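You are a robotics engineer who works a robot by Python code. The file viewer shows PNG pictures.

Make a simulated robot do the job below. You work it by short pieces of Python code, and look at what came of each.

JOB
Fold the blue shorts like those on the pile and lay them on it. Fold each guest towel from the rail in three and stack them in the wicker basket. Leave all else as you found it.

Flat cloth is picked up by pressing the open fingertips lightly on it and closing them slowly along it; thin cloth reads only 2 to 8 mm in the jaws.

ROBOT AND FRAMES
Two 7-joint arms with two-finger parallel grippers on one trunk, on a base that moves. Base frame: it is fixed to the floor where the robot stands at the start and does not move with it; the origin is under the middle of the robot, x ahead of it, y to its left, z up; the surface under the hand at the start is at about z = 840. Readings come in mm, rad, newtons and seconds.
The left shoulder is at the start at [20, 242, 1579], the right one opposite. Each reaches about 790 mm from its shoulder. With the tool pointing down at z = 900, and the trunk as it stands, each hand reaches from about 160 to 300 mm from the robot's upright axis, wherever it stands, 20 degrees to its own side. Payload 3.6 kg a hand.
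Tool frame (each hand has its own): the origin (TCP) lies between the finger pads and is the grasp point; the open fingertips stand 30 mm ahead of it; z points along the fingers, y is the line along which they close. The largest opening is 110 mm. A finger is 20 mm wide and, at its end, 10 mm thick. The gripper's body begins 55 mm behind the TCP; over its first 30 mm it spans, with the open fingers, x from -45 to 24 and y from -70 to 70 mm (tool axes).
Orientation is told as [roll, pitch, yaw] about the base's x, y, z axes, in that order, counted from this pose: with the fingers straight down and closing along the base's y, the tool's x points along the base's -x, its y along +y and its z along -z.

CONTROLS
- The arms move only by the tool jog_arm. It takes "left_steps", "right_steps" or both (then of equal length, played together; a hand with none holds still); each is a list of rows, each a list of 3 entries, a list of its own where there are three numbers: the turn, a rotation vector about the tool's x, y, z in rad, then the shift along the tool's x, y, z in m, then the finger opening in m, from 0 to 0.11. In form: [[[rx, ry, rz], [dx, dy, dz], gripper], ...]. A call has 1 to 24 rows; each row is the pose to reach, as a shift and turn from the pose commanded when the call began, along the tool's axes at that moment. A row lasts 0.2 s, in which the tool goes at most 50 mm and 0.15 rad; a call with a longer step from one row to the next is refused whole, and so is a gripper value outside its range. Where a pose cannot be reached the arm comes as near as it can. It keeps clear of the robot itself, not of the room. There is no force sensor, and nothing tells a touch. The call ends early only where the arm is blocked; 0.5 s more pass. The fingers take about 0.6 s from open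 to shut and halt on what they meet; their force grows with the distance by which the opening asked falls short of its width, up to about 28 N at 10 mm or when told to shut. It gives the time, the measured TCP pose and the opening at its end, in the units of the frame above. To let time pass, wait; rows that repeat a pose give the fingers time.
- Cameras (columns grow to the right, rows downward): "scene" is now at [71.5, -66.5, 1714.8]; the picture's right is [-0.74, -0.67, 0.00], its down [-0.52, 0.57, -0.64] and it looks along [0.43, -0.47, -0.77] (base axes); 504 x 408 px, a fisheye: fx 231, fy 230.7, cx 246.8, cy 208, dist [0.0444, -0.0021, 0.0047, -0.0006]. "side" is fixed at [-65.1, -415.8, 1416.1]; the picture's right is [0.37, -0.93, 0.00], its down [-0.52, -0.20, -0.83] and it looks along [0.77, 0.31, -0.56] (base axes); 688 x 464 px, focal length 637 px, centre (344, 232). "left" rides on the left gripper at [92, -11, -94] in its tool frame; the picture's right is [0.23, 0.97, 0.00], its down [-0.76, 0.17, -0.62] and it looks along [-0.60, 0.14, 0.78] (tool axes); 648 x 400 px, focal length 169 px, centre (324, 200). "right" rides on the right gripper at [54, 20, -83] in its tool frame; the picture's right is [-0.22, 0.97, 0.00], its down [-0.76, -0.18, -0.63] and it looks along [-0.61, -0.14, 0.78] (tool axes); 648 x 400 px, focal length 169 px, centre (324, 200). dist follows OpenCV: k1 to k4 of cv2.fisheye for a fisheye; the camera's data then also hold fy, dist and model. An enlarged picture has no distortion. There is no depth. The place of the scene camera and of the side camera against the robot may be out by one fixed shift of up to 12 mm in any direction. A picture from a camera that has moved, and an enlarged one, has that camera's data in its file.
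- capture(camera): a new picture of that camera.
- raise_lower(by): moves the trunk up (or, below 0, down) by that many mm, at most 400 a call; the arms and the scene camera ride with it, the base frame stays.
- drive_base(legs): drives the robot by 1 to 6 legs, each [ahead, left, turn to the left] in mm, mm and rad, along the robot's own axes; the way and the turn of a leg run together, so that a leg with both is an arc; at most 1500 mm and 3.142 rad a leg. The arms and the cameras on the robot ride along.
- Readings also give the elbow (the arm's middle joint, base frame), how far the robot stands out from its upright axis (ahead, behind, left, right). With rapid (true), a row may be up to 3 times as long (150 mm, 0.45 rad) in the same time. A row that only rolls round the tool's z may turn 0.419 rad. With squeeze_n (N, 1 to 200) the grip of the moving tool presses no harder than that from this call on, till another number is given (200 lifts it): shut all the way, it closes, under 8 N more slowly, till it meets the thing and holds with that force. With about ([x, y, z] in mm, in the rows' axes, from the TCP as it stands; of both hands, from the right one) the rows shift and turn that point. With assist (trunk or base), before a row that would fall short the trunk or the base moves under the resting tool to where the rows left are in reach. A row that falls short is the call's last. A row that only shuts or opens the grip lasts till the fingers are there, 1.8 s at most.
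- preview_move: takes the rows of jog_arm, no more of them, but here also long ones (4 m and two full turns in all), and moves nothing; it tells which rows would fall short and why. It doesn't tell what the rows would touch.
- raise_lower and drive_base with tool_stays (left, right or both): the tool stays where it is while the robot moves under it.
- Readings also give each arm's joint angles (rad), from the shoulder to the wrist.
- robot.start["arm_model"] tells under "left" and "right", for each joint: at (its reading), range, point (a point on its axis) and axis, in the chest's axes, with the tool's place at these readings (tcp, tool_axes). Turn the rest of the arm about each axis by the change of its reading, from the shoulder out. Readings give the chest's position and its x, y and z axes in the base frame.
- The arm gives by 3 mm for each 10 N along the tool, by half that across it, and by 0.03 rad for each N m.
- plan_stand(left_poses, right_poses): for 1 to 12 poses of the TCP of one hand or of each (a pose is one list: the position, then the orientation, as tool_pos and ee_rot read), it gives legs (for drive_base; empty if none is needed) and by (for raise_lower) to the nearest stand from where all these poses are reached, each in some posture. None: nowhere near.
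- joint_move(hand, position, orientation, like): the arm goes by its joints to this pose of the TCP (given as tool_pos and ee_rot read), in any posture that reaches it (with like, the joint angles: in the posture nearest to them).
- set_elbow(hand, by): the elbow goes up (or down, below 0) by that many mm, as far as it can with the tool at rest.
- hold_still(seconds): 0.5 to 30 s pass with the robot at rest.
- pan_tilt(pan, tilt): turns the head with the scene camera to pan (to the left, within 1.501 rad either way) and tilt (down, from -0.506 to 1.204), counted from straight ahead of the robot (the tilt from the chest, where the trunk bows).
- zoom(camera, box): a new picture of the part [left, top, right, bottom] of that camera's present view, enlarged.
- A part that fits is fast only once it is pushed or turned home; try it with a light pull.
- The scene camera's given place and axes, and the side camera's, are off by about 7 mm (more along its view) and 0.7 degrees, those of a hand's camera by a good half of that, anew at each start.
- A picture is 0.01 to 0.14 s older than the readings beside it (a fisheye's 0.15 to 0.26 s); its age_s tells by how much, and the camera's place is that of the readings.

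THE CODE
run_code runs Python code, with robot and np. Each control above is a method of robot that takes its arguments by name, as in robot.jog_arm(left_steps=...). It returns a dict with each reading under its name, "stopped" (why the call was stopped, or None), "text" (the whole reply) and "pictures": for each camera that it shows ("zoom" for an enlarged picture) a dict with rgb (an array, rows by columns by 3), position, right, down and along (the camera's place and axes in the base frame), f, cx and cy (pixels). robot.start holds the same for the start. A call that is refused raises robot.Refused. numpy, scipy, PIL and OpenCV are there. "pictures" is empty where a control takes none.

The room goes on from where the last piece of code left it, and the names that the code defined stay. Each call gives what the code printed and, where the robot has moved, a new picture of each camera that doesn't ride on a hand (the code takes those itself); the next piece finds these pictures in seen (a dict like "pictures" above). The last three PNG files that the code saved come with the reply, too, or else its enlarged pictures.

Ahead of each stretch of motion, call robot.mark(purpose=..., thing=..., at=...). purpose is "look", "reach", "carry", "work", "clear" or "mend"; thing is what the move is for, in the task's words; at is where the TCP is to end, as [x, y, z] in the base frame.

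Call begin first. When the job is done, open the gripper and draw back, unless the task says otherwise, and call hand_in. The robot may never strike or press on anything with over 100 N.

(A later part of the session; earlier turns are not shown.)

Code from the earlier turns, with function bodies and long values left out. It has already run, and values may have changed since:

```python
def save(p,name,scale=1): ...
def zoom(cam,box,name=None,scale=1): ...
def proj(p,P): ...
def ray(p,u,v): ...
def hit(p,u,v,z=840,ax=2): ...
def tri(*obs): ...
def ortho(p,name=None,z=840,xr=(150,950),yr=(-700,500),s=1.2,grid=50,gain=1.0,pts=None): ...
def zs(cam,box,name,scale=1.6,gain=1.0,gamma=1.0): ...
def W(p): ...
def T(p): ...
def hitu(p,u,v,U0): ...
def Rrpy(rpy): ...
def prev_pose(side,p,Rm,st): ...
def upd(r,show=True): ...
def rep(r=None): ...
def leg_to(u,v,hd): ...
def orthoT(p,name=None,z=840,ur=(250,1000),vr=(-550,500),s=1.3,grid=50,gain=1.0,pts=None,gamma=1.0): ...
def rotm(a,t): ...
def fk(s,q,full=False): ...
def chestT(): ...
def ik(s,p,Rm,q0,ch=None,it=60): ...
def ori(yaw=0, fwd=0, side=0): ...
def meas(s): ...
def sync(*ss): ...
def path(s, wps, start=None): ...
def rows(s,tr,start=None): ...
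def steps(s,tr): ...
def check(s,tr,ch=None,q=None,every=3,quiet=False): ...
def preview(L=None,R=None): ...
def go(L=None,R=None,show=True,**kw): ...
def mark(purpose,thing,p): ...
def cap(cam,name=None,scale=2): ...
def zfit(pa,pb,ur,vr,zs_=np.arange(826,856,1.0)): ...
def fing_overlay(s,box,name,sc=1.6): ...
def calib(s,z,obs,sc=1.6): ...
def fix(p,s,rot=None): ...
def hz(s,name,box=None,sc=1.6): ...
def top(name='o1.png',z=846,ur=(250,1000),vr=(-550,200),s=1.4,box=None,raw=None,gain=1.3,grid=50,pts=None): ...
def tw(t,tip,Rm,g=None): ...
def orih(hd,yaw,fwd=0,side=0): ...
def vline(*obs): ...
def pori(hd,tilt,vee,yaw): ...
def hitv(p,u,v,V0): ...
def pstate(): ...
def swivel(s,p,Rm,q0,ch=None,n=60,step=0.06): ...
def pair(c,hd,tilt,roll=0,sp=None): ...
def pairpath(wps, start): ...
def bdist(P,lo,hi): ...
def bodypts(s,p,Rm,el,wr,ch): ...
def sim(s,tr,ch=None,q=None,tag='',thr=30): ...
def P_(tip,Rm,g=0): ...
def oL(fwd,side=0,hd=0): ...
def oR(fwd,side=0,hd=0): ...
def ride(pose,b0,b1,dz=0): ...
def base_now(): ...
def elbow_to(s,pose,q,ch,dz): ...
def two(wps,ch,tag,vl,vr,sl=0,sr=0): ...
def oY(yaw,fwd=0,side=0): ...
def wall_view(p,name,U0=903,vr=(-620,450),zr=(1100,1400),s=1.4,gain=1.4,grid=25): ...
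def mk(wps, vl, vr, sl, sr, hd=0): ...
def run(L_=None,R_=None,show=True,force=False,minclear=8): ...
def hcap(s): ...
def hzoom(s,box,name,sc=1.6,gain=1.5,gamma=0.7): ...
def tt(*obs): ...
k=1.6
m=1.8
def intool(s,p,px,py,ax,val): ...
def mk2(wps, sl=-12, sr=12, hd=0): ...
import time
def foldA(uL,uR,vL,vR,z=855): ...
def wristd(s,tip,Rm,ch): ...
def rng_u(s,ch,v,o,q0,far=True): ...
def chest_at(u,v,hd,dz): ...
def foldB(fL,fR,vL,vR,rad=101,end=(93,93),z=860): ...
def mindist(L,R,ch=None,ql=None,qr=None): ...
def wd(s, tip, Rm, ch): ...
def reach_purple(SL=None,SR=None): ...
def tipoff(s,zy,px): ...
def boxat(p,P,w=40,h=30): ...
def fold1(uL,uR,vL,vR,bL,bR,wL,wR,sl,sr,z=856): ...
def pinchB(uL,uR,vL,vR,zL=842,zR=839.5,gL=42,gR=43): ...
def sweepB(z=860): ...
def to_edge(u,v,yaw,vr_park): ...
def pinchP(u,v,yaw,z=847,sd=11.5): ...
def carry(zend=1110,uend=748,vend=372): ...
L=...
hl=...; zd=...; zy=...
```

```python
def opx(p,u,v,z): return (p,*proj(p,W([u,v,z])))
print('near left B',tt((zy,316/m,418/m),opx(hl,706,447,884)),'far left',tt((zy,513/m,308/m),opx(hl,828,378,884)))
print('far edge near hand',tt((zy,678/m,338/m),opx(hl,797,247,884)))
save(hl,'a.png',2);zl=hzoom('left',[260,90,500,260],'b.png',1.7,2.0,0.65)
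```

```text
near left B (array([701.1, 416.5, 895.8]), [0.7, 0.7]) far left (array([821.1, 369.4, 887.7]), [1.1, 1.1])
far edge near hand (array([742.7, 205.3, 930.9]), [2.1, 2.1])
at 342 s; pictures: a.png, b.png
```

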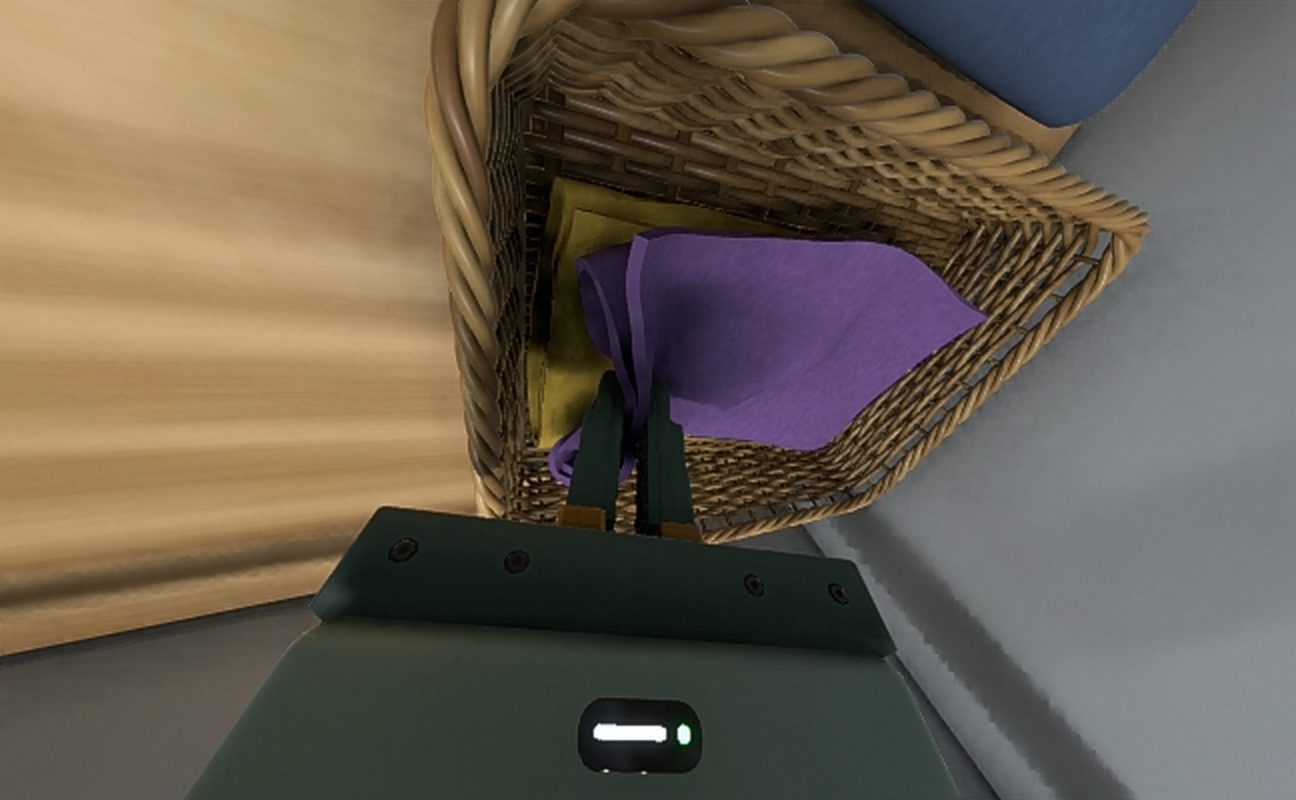

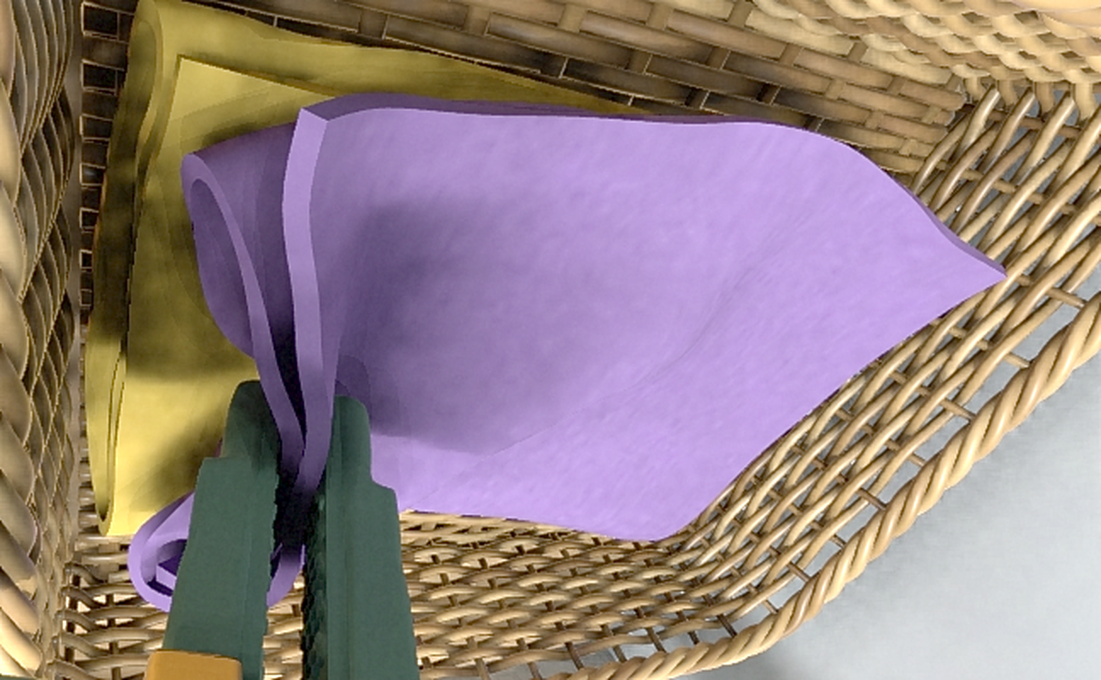

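```python
L=path('left',[tw(6,[750,250,962],ori(4,2,19),0),tw(11,[746,325,1045],ori(11,4,19),0),tw(17,[742,392,1112],ori(20,7,19),0)])
sim('left',L);print(wd('left',[742,392,1112],ori(20,7,19),chestT()))
mark('mend','purple guest towel',L[-1][0])
if run(L):
    time.sleep(2.5)
    hl=hcap('left');zl=hzoom('left',[230,40,400,200],'a.png',1.6,2.0,0.65);zy=zs('scene',[50,190,150,300],'b.png',1.8,1.9,0.7);zd=zs('side',[105,70,245,200],'c.png',1.6,1.9,0.7)
```

```text
l err 0 lim 0.52 (4, 17) elb end [ 444.  300. 1224.] vmax 305.0 q [ 2.14  0.49 -1.63  0.56  2.09 -2.22  1.1 ] {}
593.0498994085565
   l err 0 lim 0.52 (4, 17) elb end [ 444.  300. 1224.] vmax 305.0 q [ 2.14  0.49 -1.63  0.56  2.09 -2.22  1.1 ] {}
t 346.0 base [ 92.1 -77.2] 2.1 chest [ 166.4  -74.  1128. ] pitch 11.9 out [700.0, 300.0, 480.0, 620.0]
  left [ 737.7  383.1 1140.1] z [ 0.12  0.33 -0.94] y [-0.38  0.89  0.26] open 8.1 elbow [ 443.4  301.9 1221. ] q [ 2.12  0.5  -1.57  0.57  2.05 -2.24  1.12]
  right [ 664.  -429.  1074.5] z [ 0.86  0.14 -0.5 ] y [-0.5  -0.   -0.87] open 35.5 elbow [ 264.4 -620.1 1138.9] q [ 2.09  1.46 -1.75  2.14  1.24 -0.95 -0.44]
at 347 s; pictures: scene, side, a.png, b.png, c.png
```

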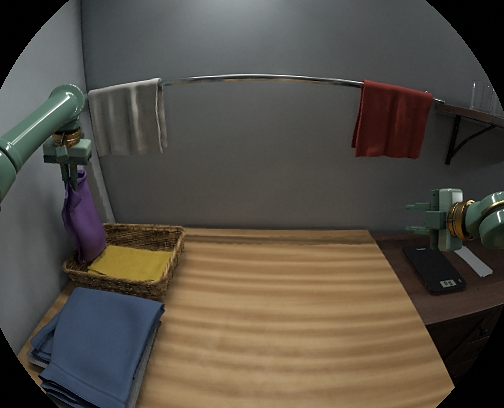

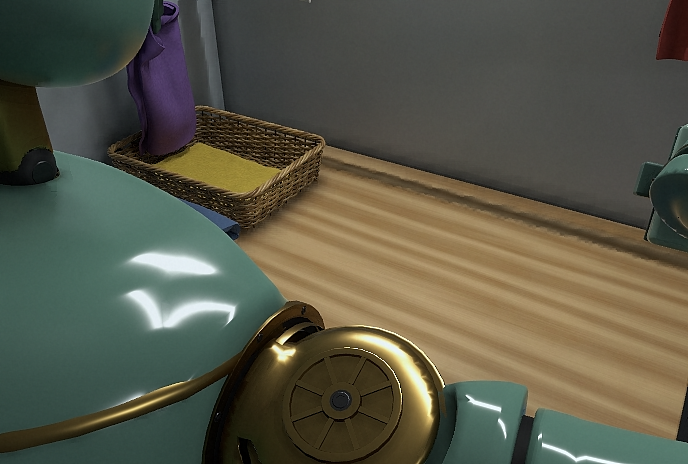

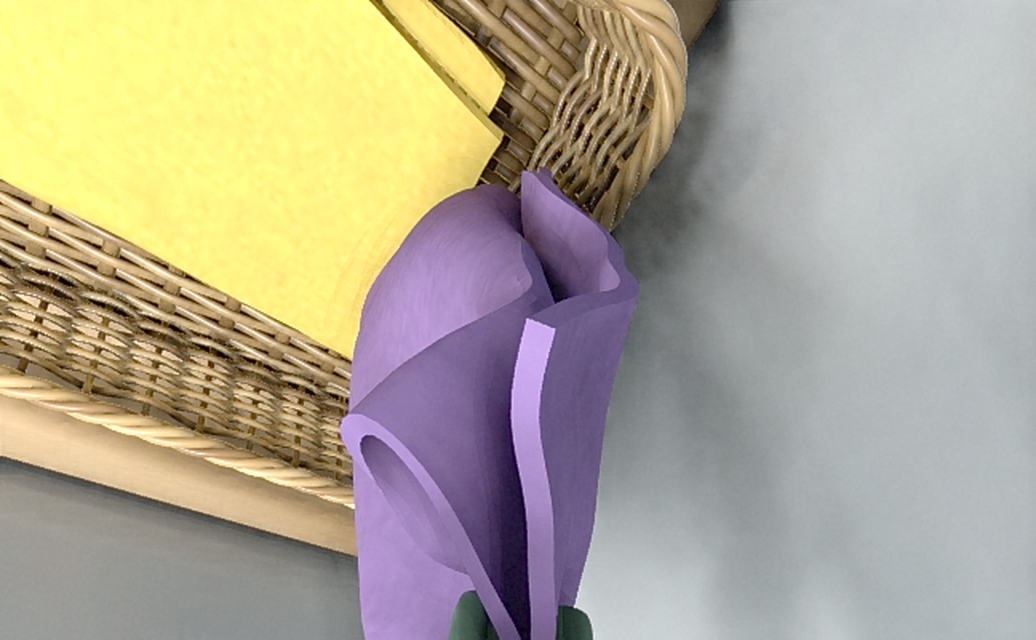

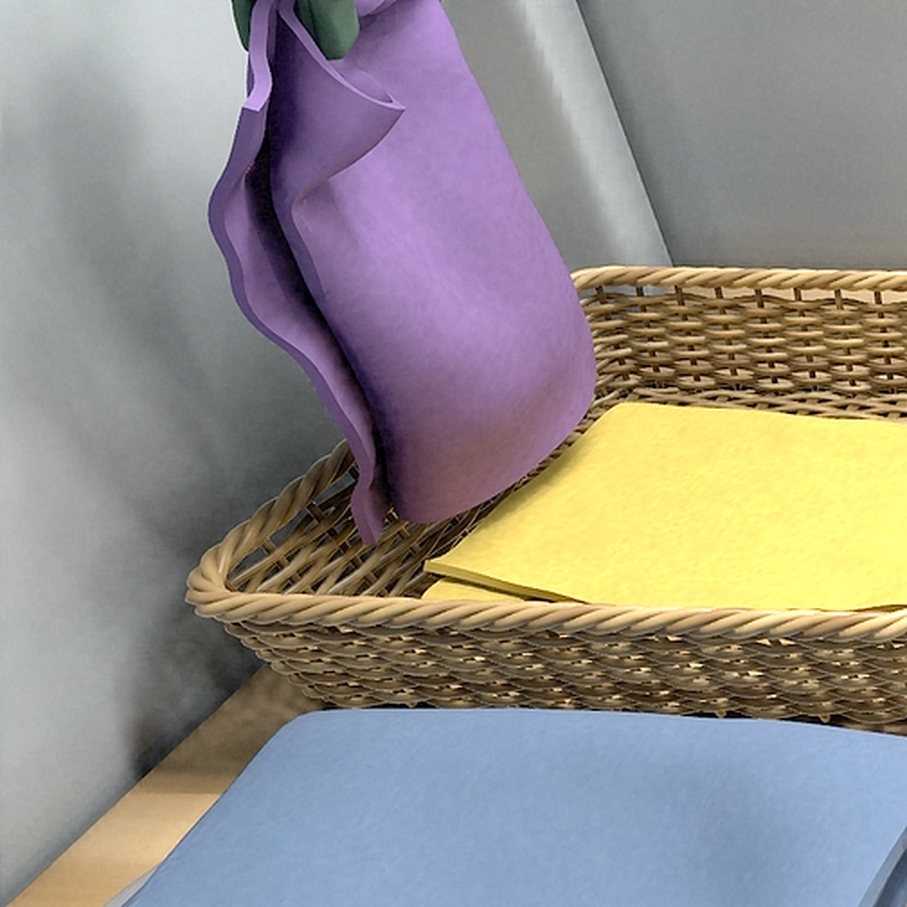

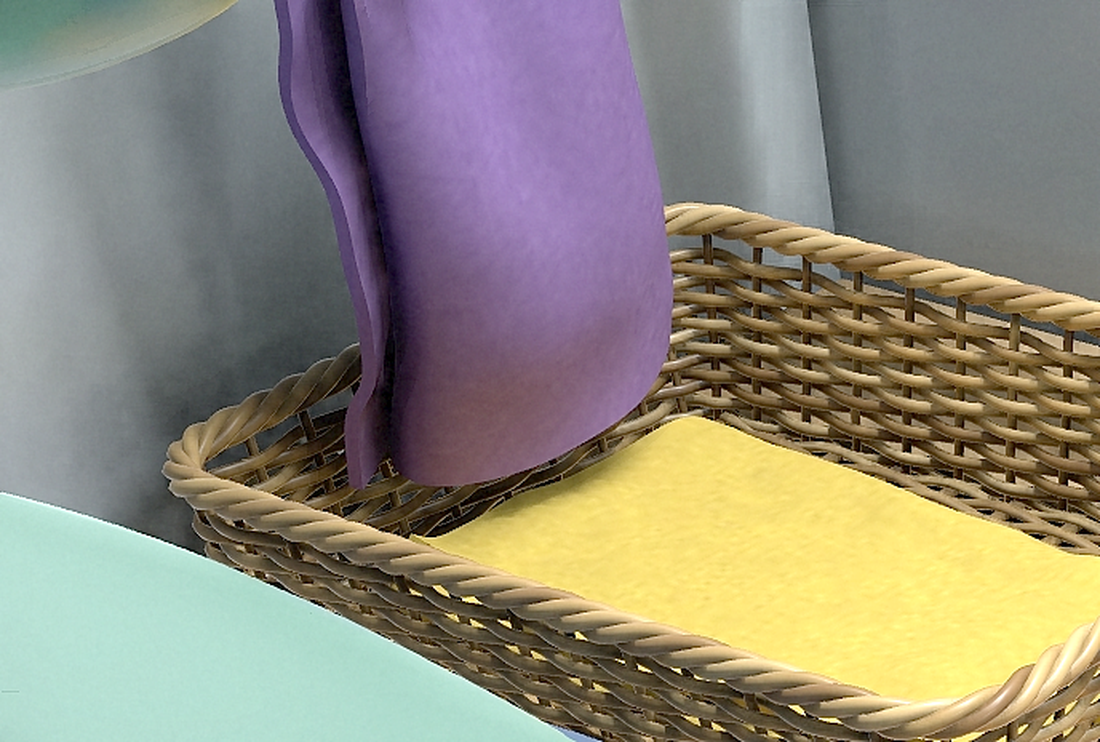

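```python
print('B corner',tt((zy,368/m,543/m),(zl,540/k,170/k)),tt((zd,360/k,488/k),(zl,540/k,170/k)))
print('near fold',tt((zy,405/m,519/m),(zl,500/k,186/k)),tt((zd,405/k,480/k),(zl,500/k,186/k)))
for zz in (880,888,896):
    print(zz,'scene',[tuple(int(x) for x in T(hit(zy,a/m,b/m,zz))[:2]) for a,b in [(425,522),(490,500),(545,460),(585,415)]],
      'side',[tuple(int(x) for x in T(hit(zd,a/k,b/k,zz))[:2]) for a,b in [(440,486),(520,472),(600,435),(650,393)]],
      'hand',[tuple(int(x) for x in T(hit(zl,a/k,b/k,zz))[:2]) for a,b in [(480,186),(420,215),(375,280),(352,355)]])
```

```text
B corner (array([704.8, 430.8, 883.3]), [2.4, 2.4]) (array([705.2, 427.6, 888.5]), [0.6, 0.6])
near fold (array([716.2, 418.9, 888.2]), [4.0, 4.0]) (array([717.3, 417.5, 888.9]), [2.4, 2.4])
880 scene [(720, 421), (735, 401), (762, 394), (796, 396)] side [(730, 420), (751, 405), (784, 402), (817, 409)] hand [(725, 411), (748, 395), (783, 390), (822, 395)]
888 scene [(712, 411), (726, 392), (753, 385), (786, 387)] side [(719, 408), (740, 393), (773, 389), (805, 397)] hand [(723, 409), (746, 393), (779, 388), (817, 393)]
896 scene [(704, 402), (718, 383), (745, 376), (777, 378)] side [(708, 395), (728, 380), (761, 377), (793, 385)] hand [(721, 406), (743, 391), (776, 386), (813, 391)]
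at 347 s; pictures: none, as the robot has not moved
```

```python
L=path('left',[tw(3,[741,401,1099],ori(20,7,19),0),tw(5,[741,394,1089],ori(20,6,19),0),tw(8,[742,356,1072],ori(18,5,20),0),tw(12,[746,299,1021],ori(12,3,21),0),tw(16,[750,240,950],ori(6,1,21),0),tw(21,[753,196,895],ori(1,0,19),0)])
mark('carry','purple guest towel',L[-1][0])
if run(L):
    hl=hcap('left');zy=zs('scene',[50,200,200,320],'b.png',1.8,1.9,0.7);orthoT(hl,'c.png',884,(600,900),(110,480),2.5,25,1.7);zd=zs('side',[105,100,330,230],'a.png',1.7,1.9,0.7)
```

```text
l err 0 lim 0.53 (4, 1) elb end [ 484.  231. 1114.] vmax 311.0 q [ 1.75  0.26 -1.59  0.77  1.98 -2.08  1.19] {'wall': (27, 'body', 3)}
t 351.5 base [ 92.1 -77.2] 2.1 chest [ 166.2  -74.2 1127.7] pitch 11.9 out [720.0, 300.0, 360.0, 620.0]
  left [752.9 186.4 923.2] z [ 0.01  0.33 -0.94] y [-0.02  0.94  0.33] open 7.9 elbow [ 483.2  233.5 1119.8] q [ 1.78  0.27 -1.66  0.79  2.02 -2.03  1.18]
  right [ 664.1 -429.2 1074.4] z [ 0.86  0.14 -0.5 ] y [-0.5  -0.   -0.87] open 35.5 elbow [ 264.4 -619.9 1138.2] q [ 2.1   1.46 -1.75  2.14  1.24 -0.95 -0.44]
at 351 s; pictures: scene, side, b.png, c.png, a.png
```

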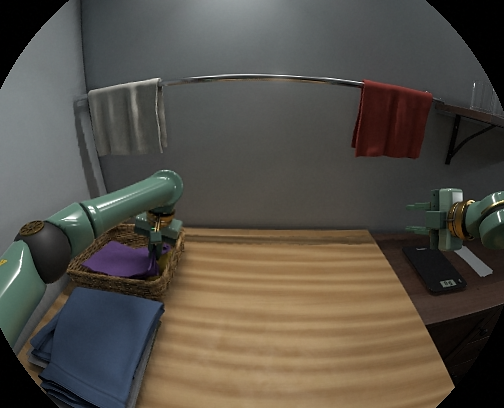

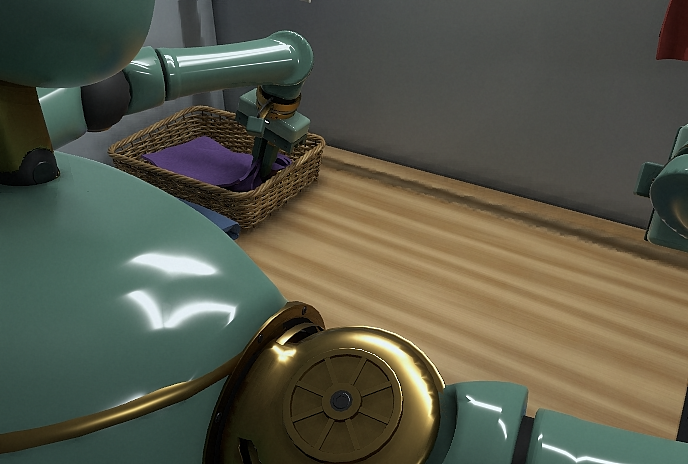

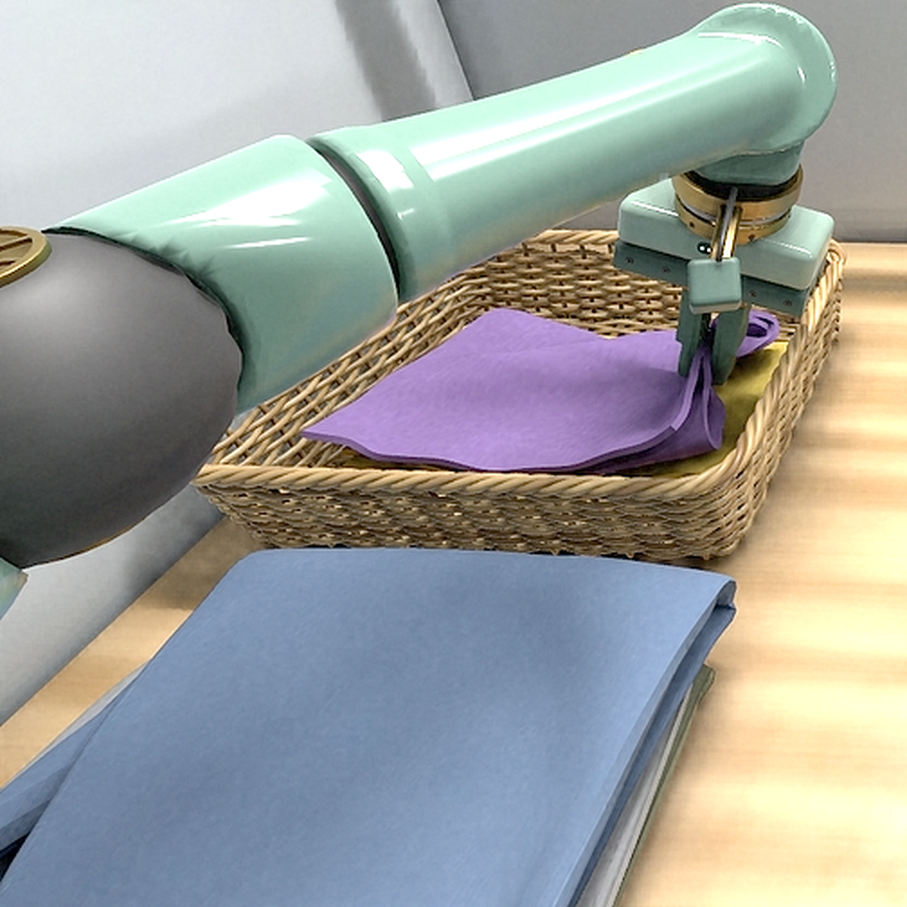

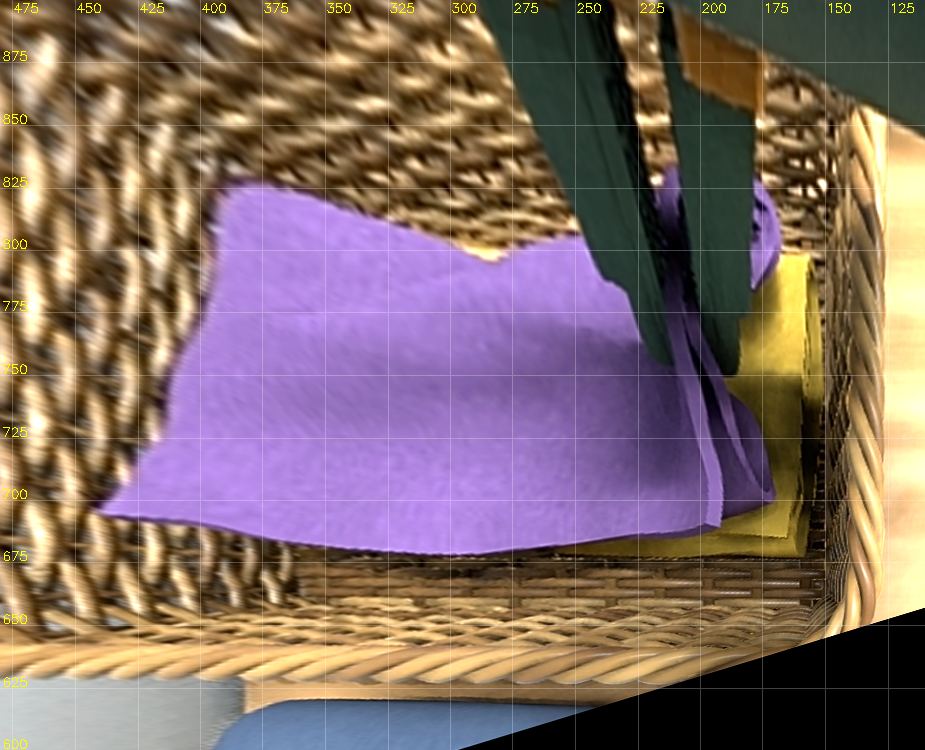

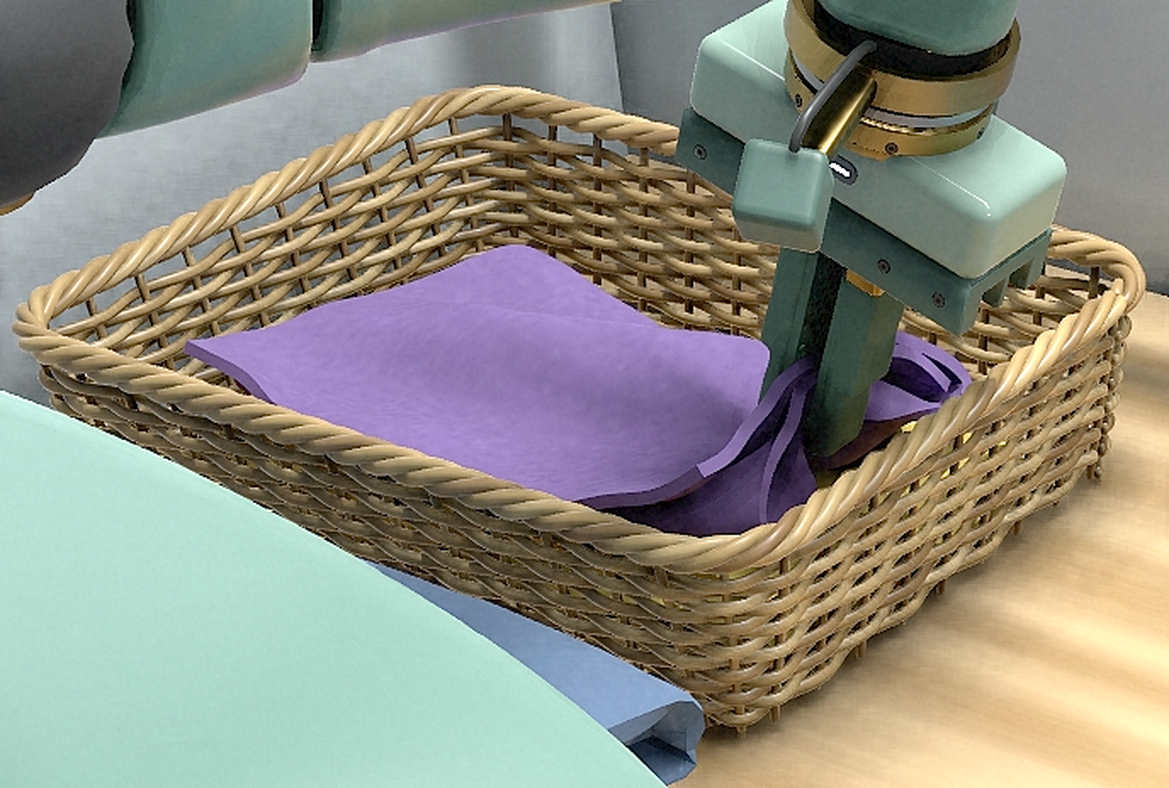

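```python
L=path('left',[tw(4,[756,188,893],ori(-7,0,17),0),tw(6,[756,187,895],ori(-7,0,15),36),tw(8,[756,186,908],ori(-7,0,14),38),tw(13,[752,200,985],ori(-10,6,8),40)])
mark('clear','purple guest towel',L[-1][0])
if run(L):
    hl=hcap('left');zy=zs('scene',[50,200,200,320],'b.png',1.8,1.9,0.7);orthoT(hl,'c.png',882,(600,900),(110,480),2.5,25,1.7);zd=zs('side',[105,100,330,230],'a.png',1.7,1.9,0.7)
```

```text
l err 0 lim 0.64 (2, 4) elb end [ 466.  284. 1160.] vmax 284.0 q [ 1.9   0.44 -1.53  0.98  2.14 -2.08  1.03] {}
t 354.9 base [ 92.1 -77.2] 2.1 chest [ 166.2  -74.2 1128.4] pitch 11.8 out [710.0, 300.0, 410.0, 620.0]
  left [ 748.9  195.7 1014.8] z [ 0.1   0.14 -0.98] y [0.16 0.97 0.16] open 39.8 elbow [ 465.6  284.3 1163. ] q [ 1.91  0.44 -1.55  0.98  2.14 -2.07  1.02]
  right [ 664.1 -429.3 1074.4] z [ 0.86  0.14 -0.5 ] y [-0.5  -0.   -0.87] open 35.5 elbow [ 264.2 -620.  1138.9] q [ 2.09  1.46 -1.75  2.14  1.24 -0.95 -0.44]
at 355 s; pictures: scene, side, b.png, c.png, a.png
```

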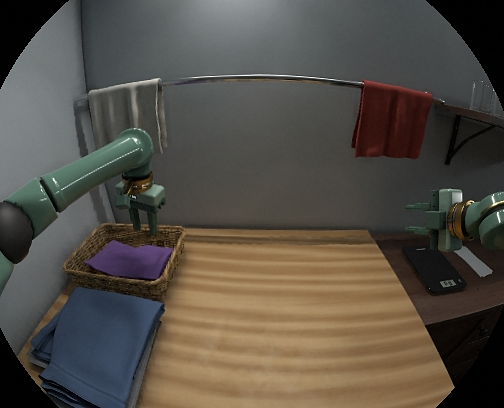

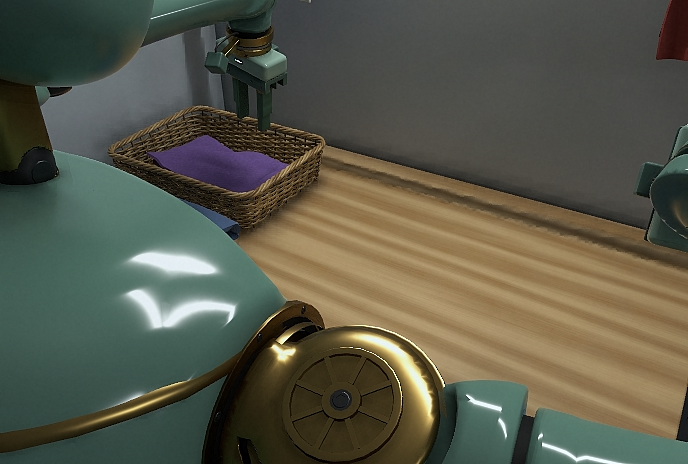

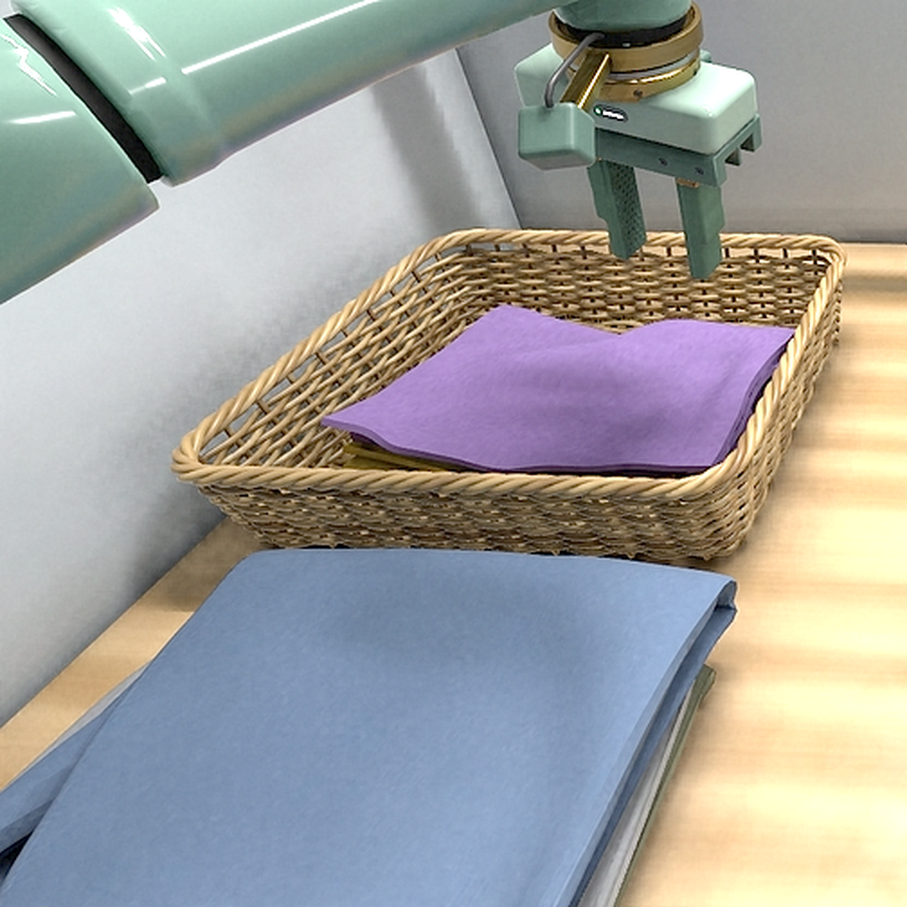

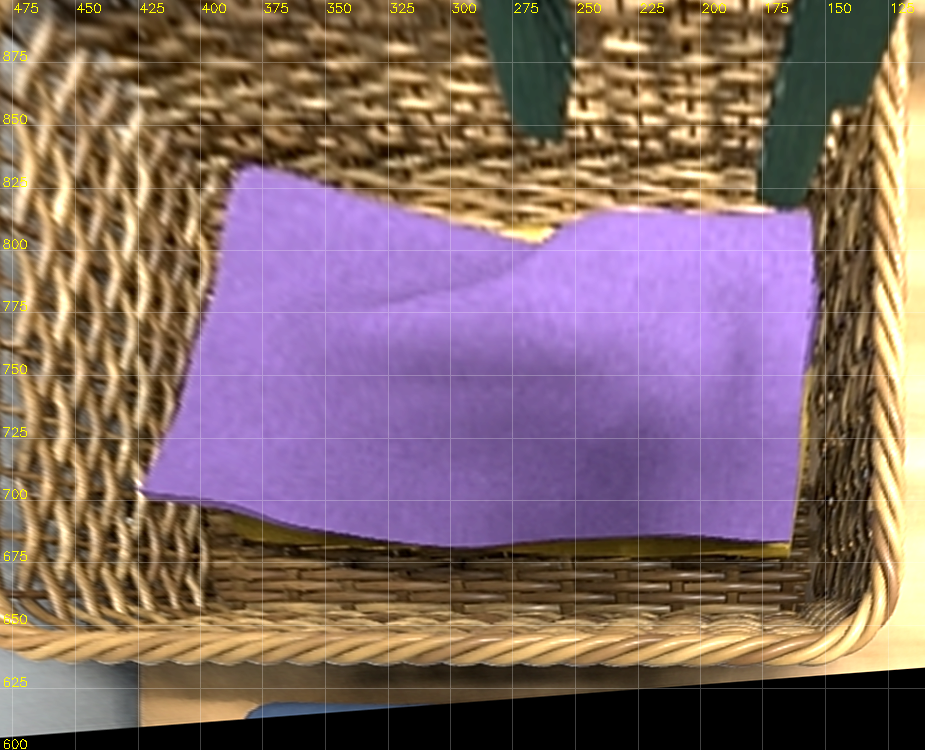

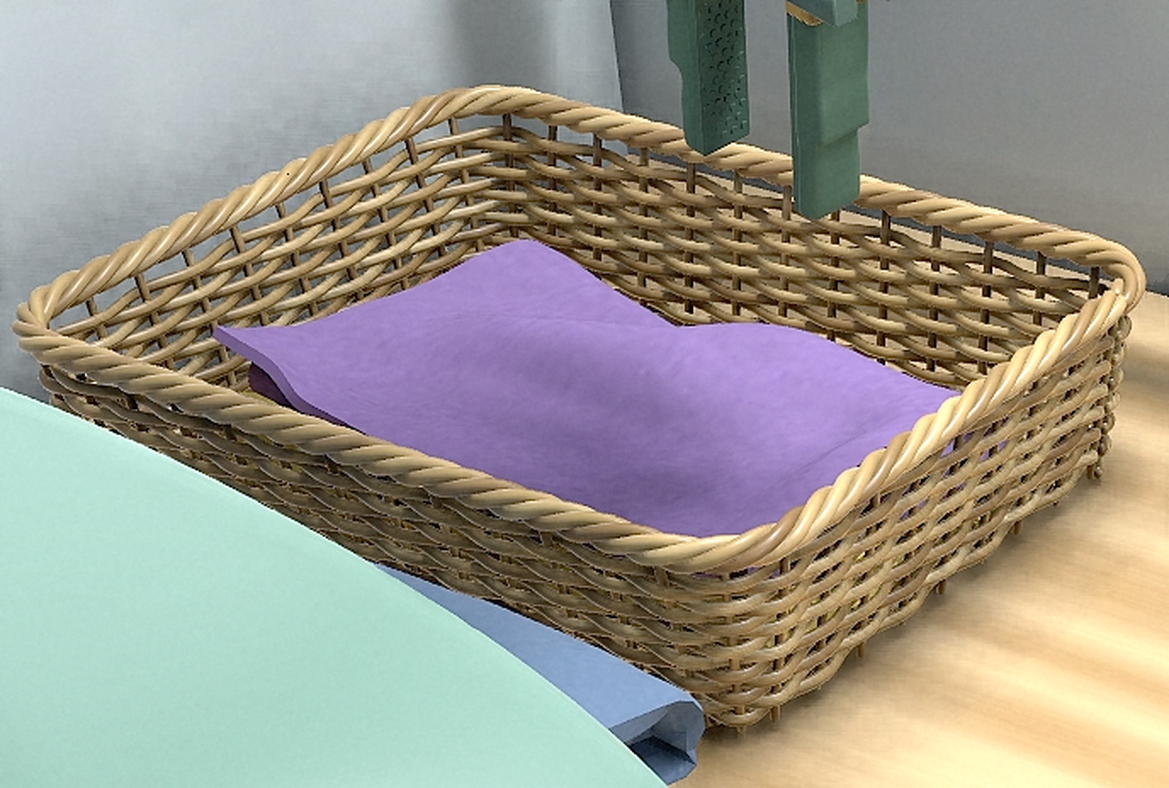

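```python
k7=1.7
print('hump',tt((zy,670/m,321/m),opx(hl,816,240,882)),tt((zd,752/k7,322/k7),opx(hl,816,240,882)))
print('notch',tt((zy,620/m,334/m),opx(hl,803,270,882)),tt((zd,680/k7,325/k7),opx(hl,803,270,882)))
print('far left',tt((zy,503/m,306/m),opx(hl,834,381,882)),'near left',tt((zy,324/m,419/m),opx(hl,703,423,882)),'far right',tt((zy,793/m,328/m),opx(hl,816,157,882)))
save(hl,'a.png',2);zl=hzoom('left',[270,70,470,220],'b.png',1.7,1.5,0.9);zq=zs('scene',[85,235,175,285],'c.png',1.8,1.6,0.9)
```

```text
hump (array([796. , 236.8, 902.4]), [3.9, 3.9]) (array([782.3, 233.4, 917.5]), [5.3, 5.3])
notch (array([787.7, 267.2, 897.2]), [5.0, 5.0]) (array([778.1, 261.6, 909.9]), [4.8, 4.8])
far left (array([845. , 395. , 869.3]), [2.1, 2.1]) near left (array([699.4, 409.1, 895.8]), [0.9, 0.9]) far right (array([807.9, 159.3, 888.2]), [2.7, 2.7])
at 355 s; pictures: a.png, b.png, c.png
```

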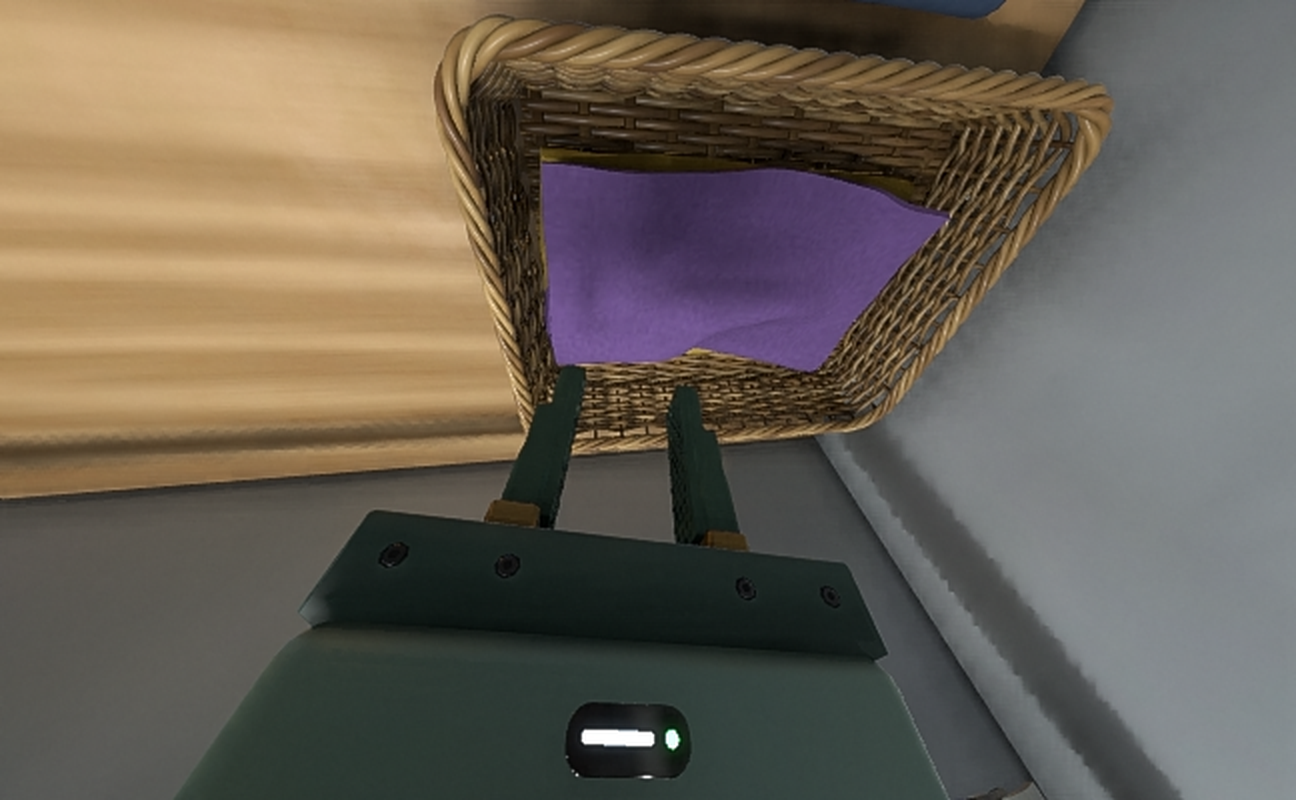

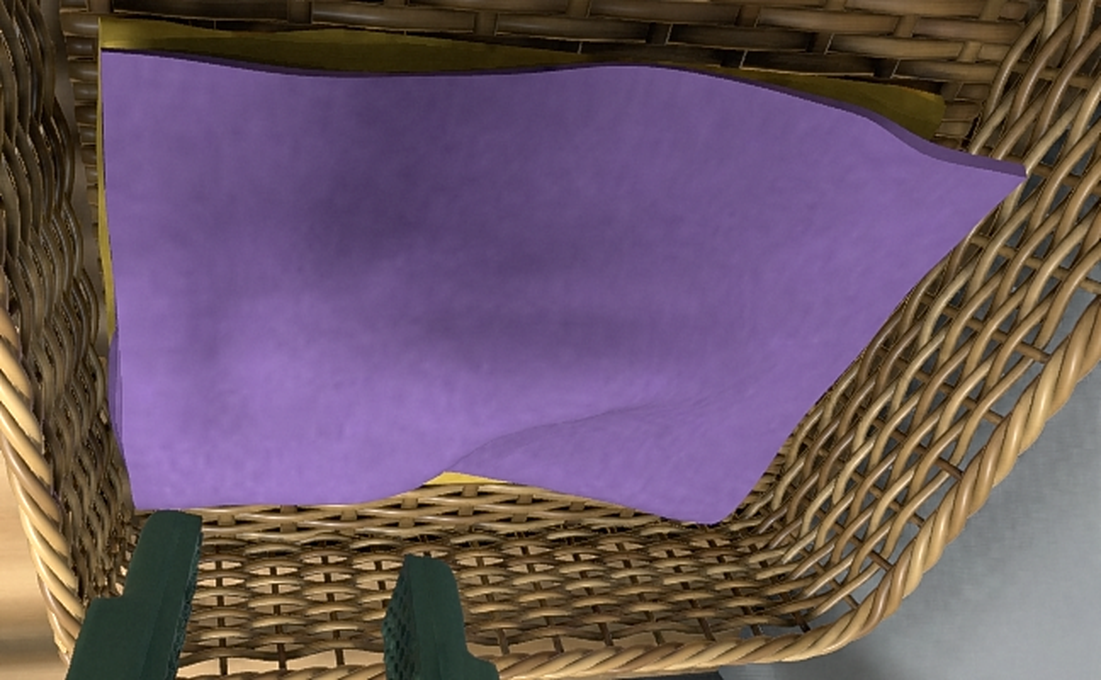

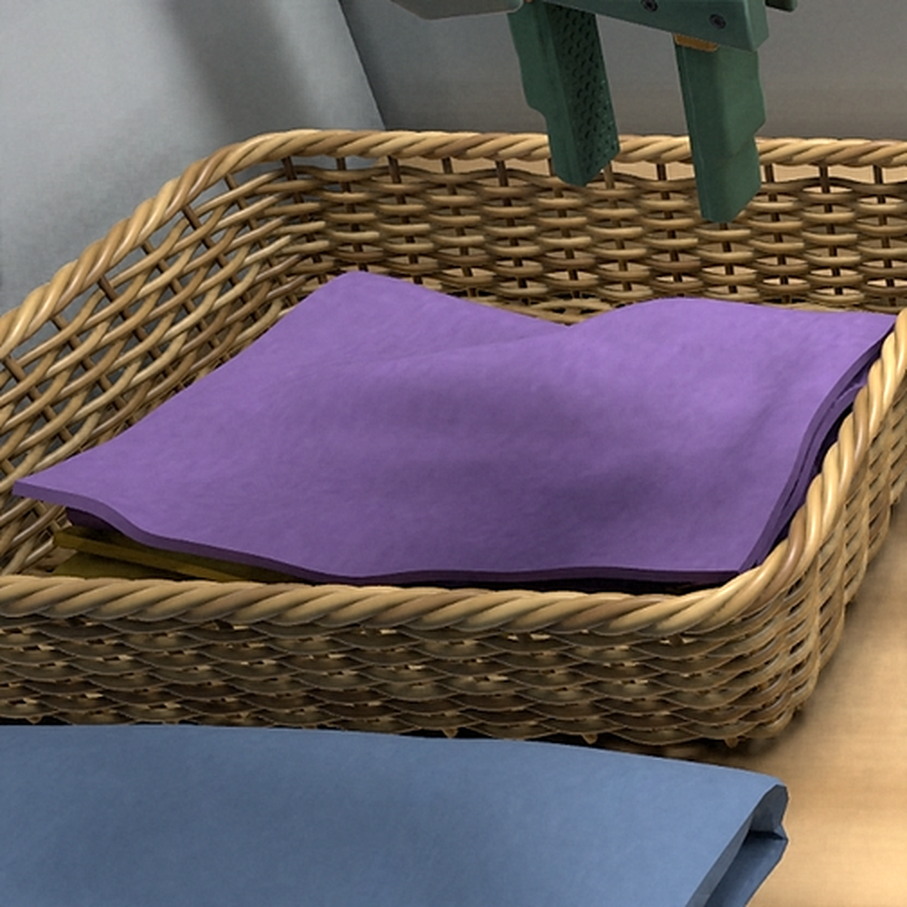

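```python
L=path('left',[tw(6,[795,325,930],ori(-12,17,3),30),tw(10,[800,342,876],ori(-12,18,0),28),tw(11,[800,343,874],ori(-12,18,0),28),tw(16,[792,364,874],ori(-3,18,0),28),tw(18,[791,364,895],ori(-3,18,0),28),tw(23,[780,330,985],ori(-12,24,0),36)])
mark('mend','purple guest towel',L[15][0])
if run(L):
    hl=hcap('left');zy=zs('scene',[50,200,200,320],'b.png',1.8,1.9,0.7);orthoT(hl,'c.png',882,(600,900),(110,480),2.5,25,1.7);zd=zs('side',[105,100,330,230],'a.png',1.7,1.9,0.7)
```

```text
l err 0 lim 0.67 (4, 12) elb end [ 410.  378. 1133.] vmax 378.0 q [ 1.79  0.79 -1.36  1.1   1.85 -1.63  0.55] {'bn': (17, 'cam', 15), 'bl': (18, 'body', 15)}
t 360.1 base [ 92.1 -77.2] 2.1 chest [ 166.4  -74.2 1127.8] pitch 11.9 out [720.0, 300.0, 510.0, 620.0]
  left [ 768.   330.5 1012.1] z [ 0.41  0.   -0.91] y [0.19 0.98 0.09] open 35.5 elbow [ 409.4  378.5 1131. ] q [ 1.78  0.79 -1.35  1.11  1.84 -1.64  0.55]
  right [ 664.2 -429.2 1074.3] z [ 0.86  0.14 -0.5 ] y [-0.5  -0.   -0.87] open 35.5 elbow [ 264.4 -620.  1137.9] q [ 2.1   1.46 -1.75  2.14  1.24 -0.95 -0.44]
at 360 s; pictures: scene, side, b.png, c.png, a.png
```

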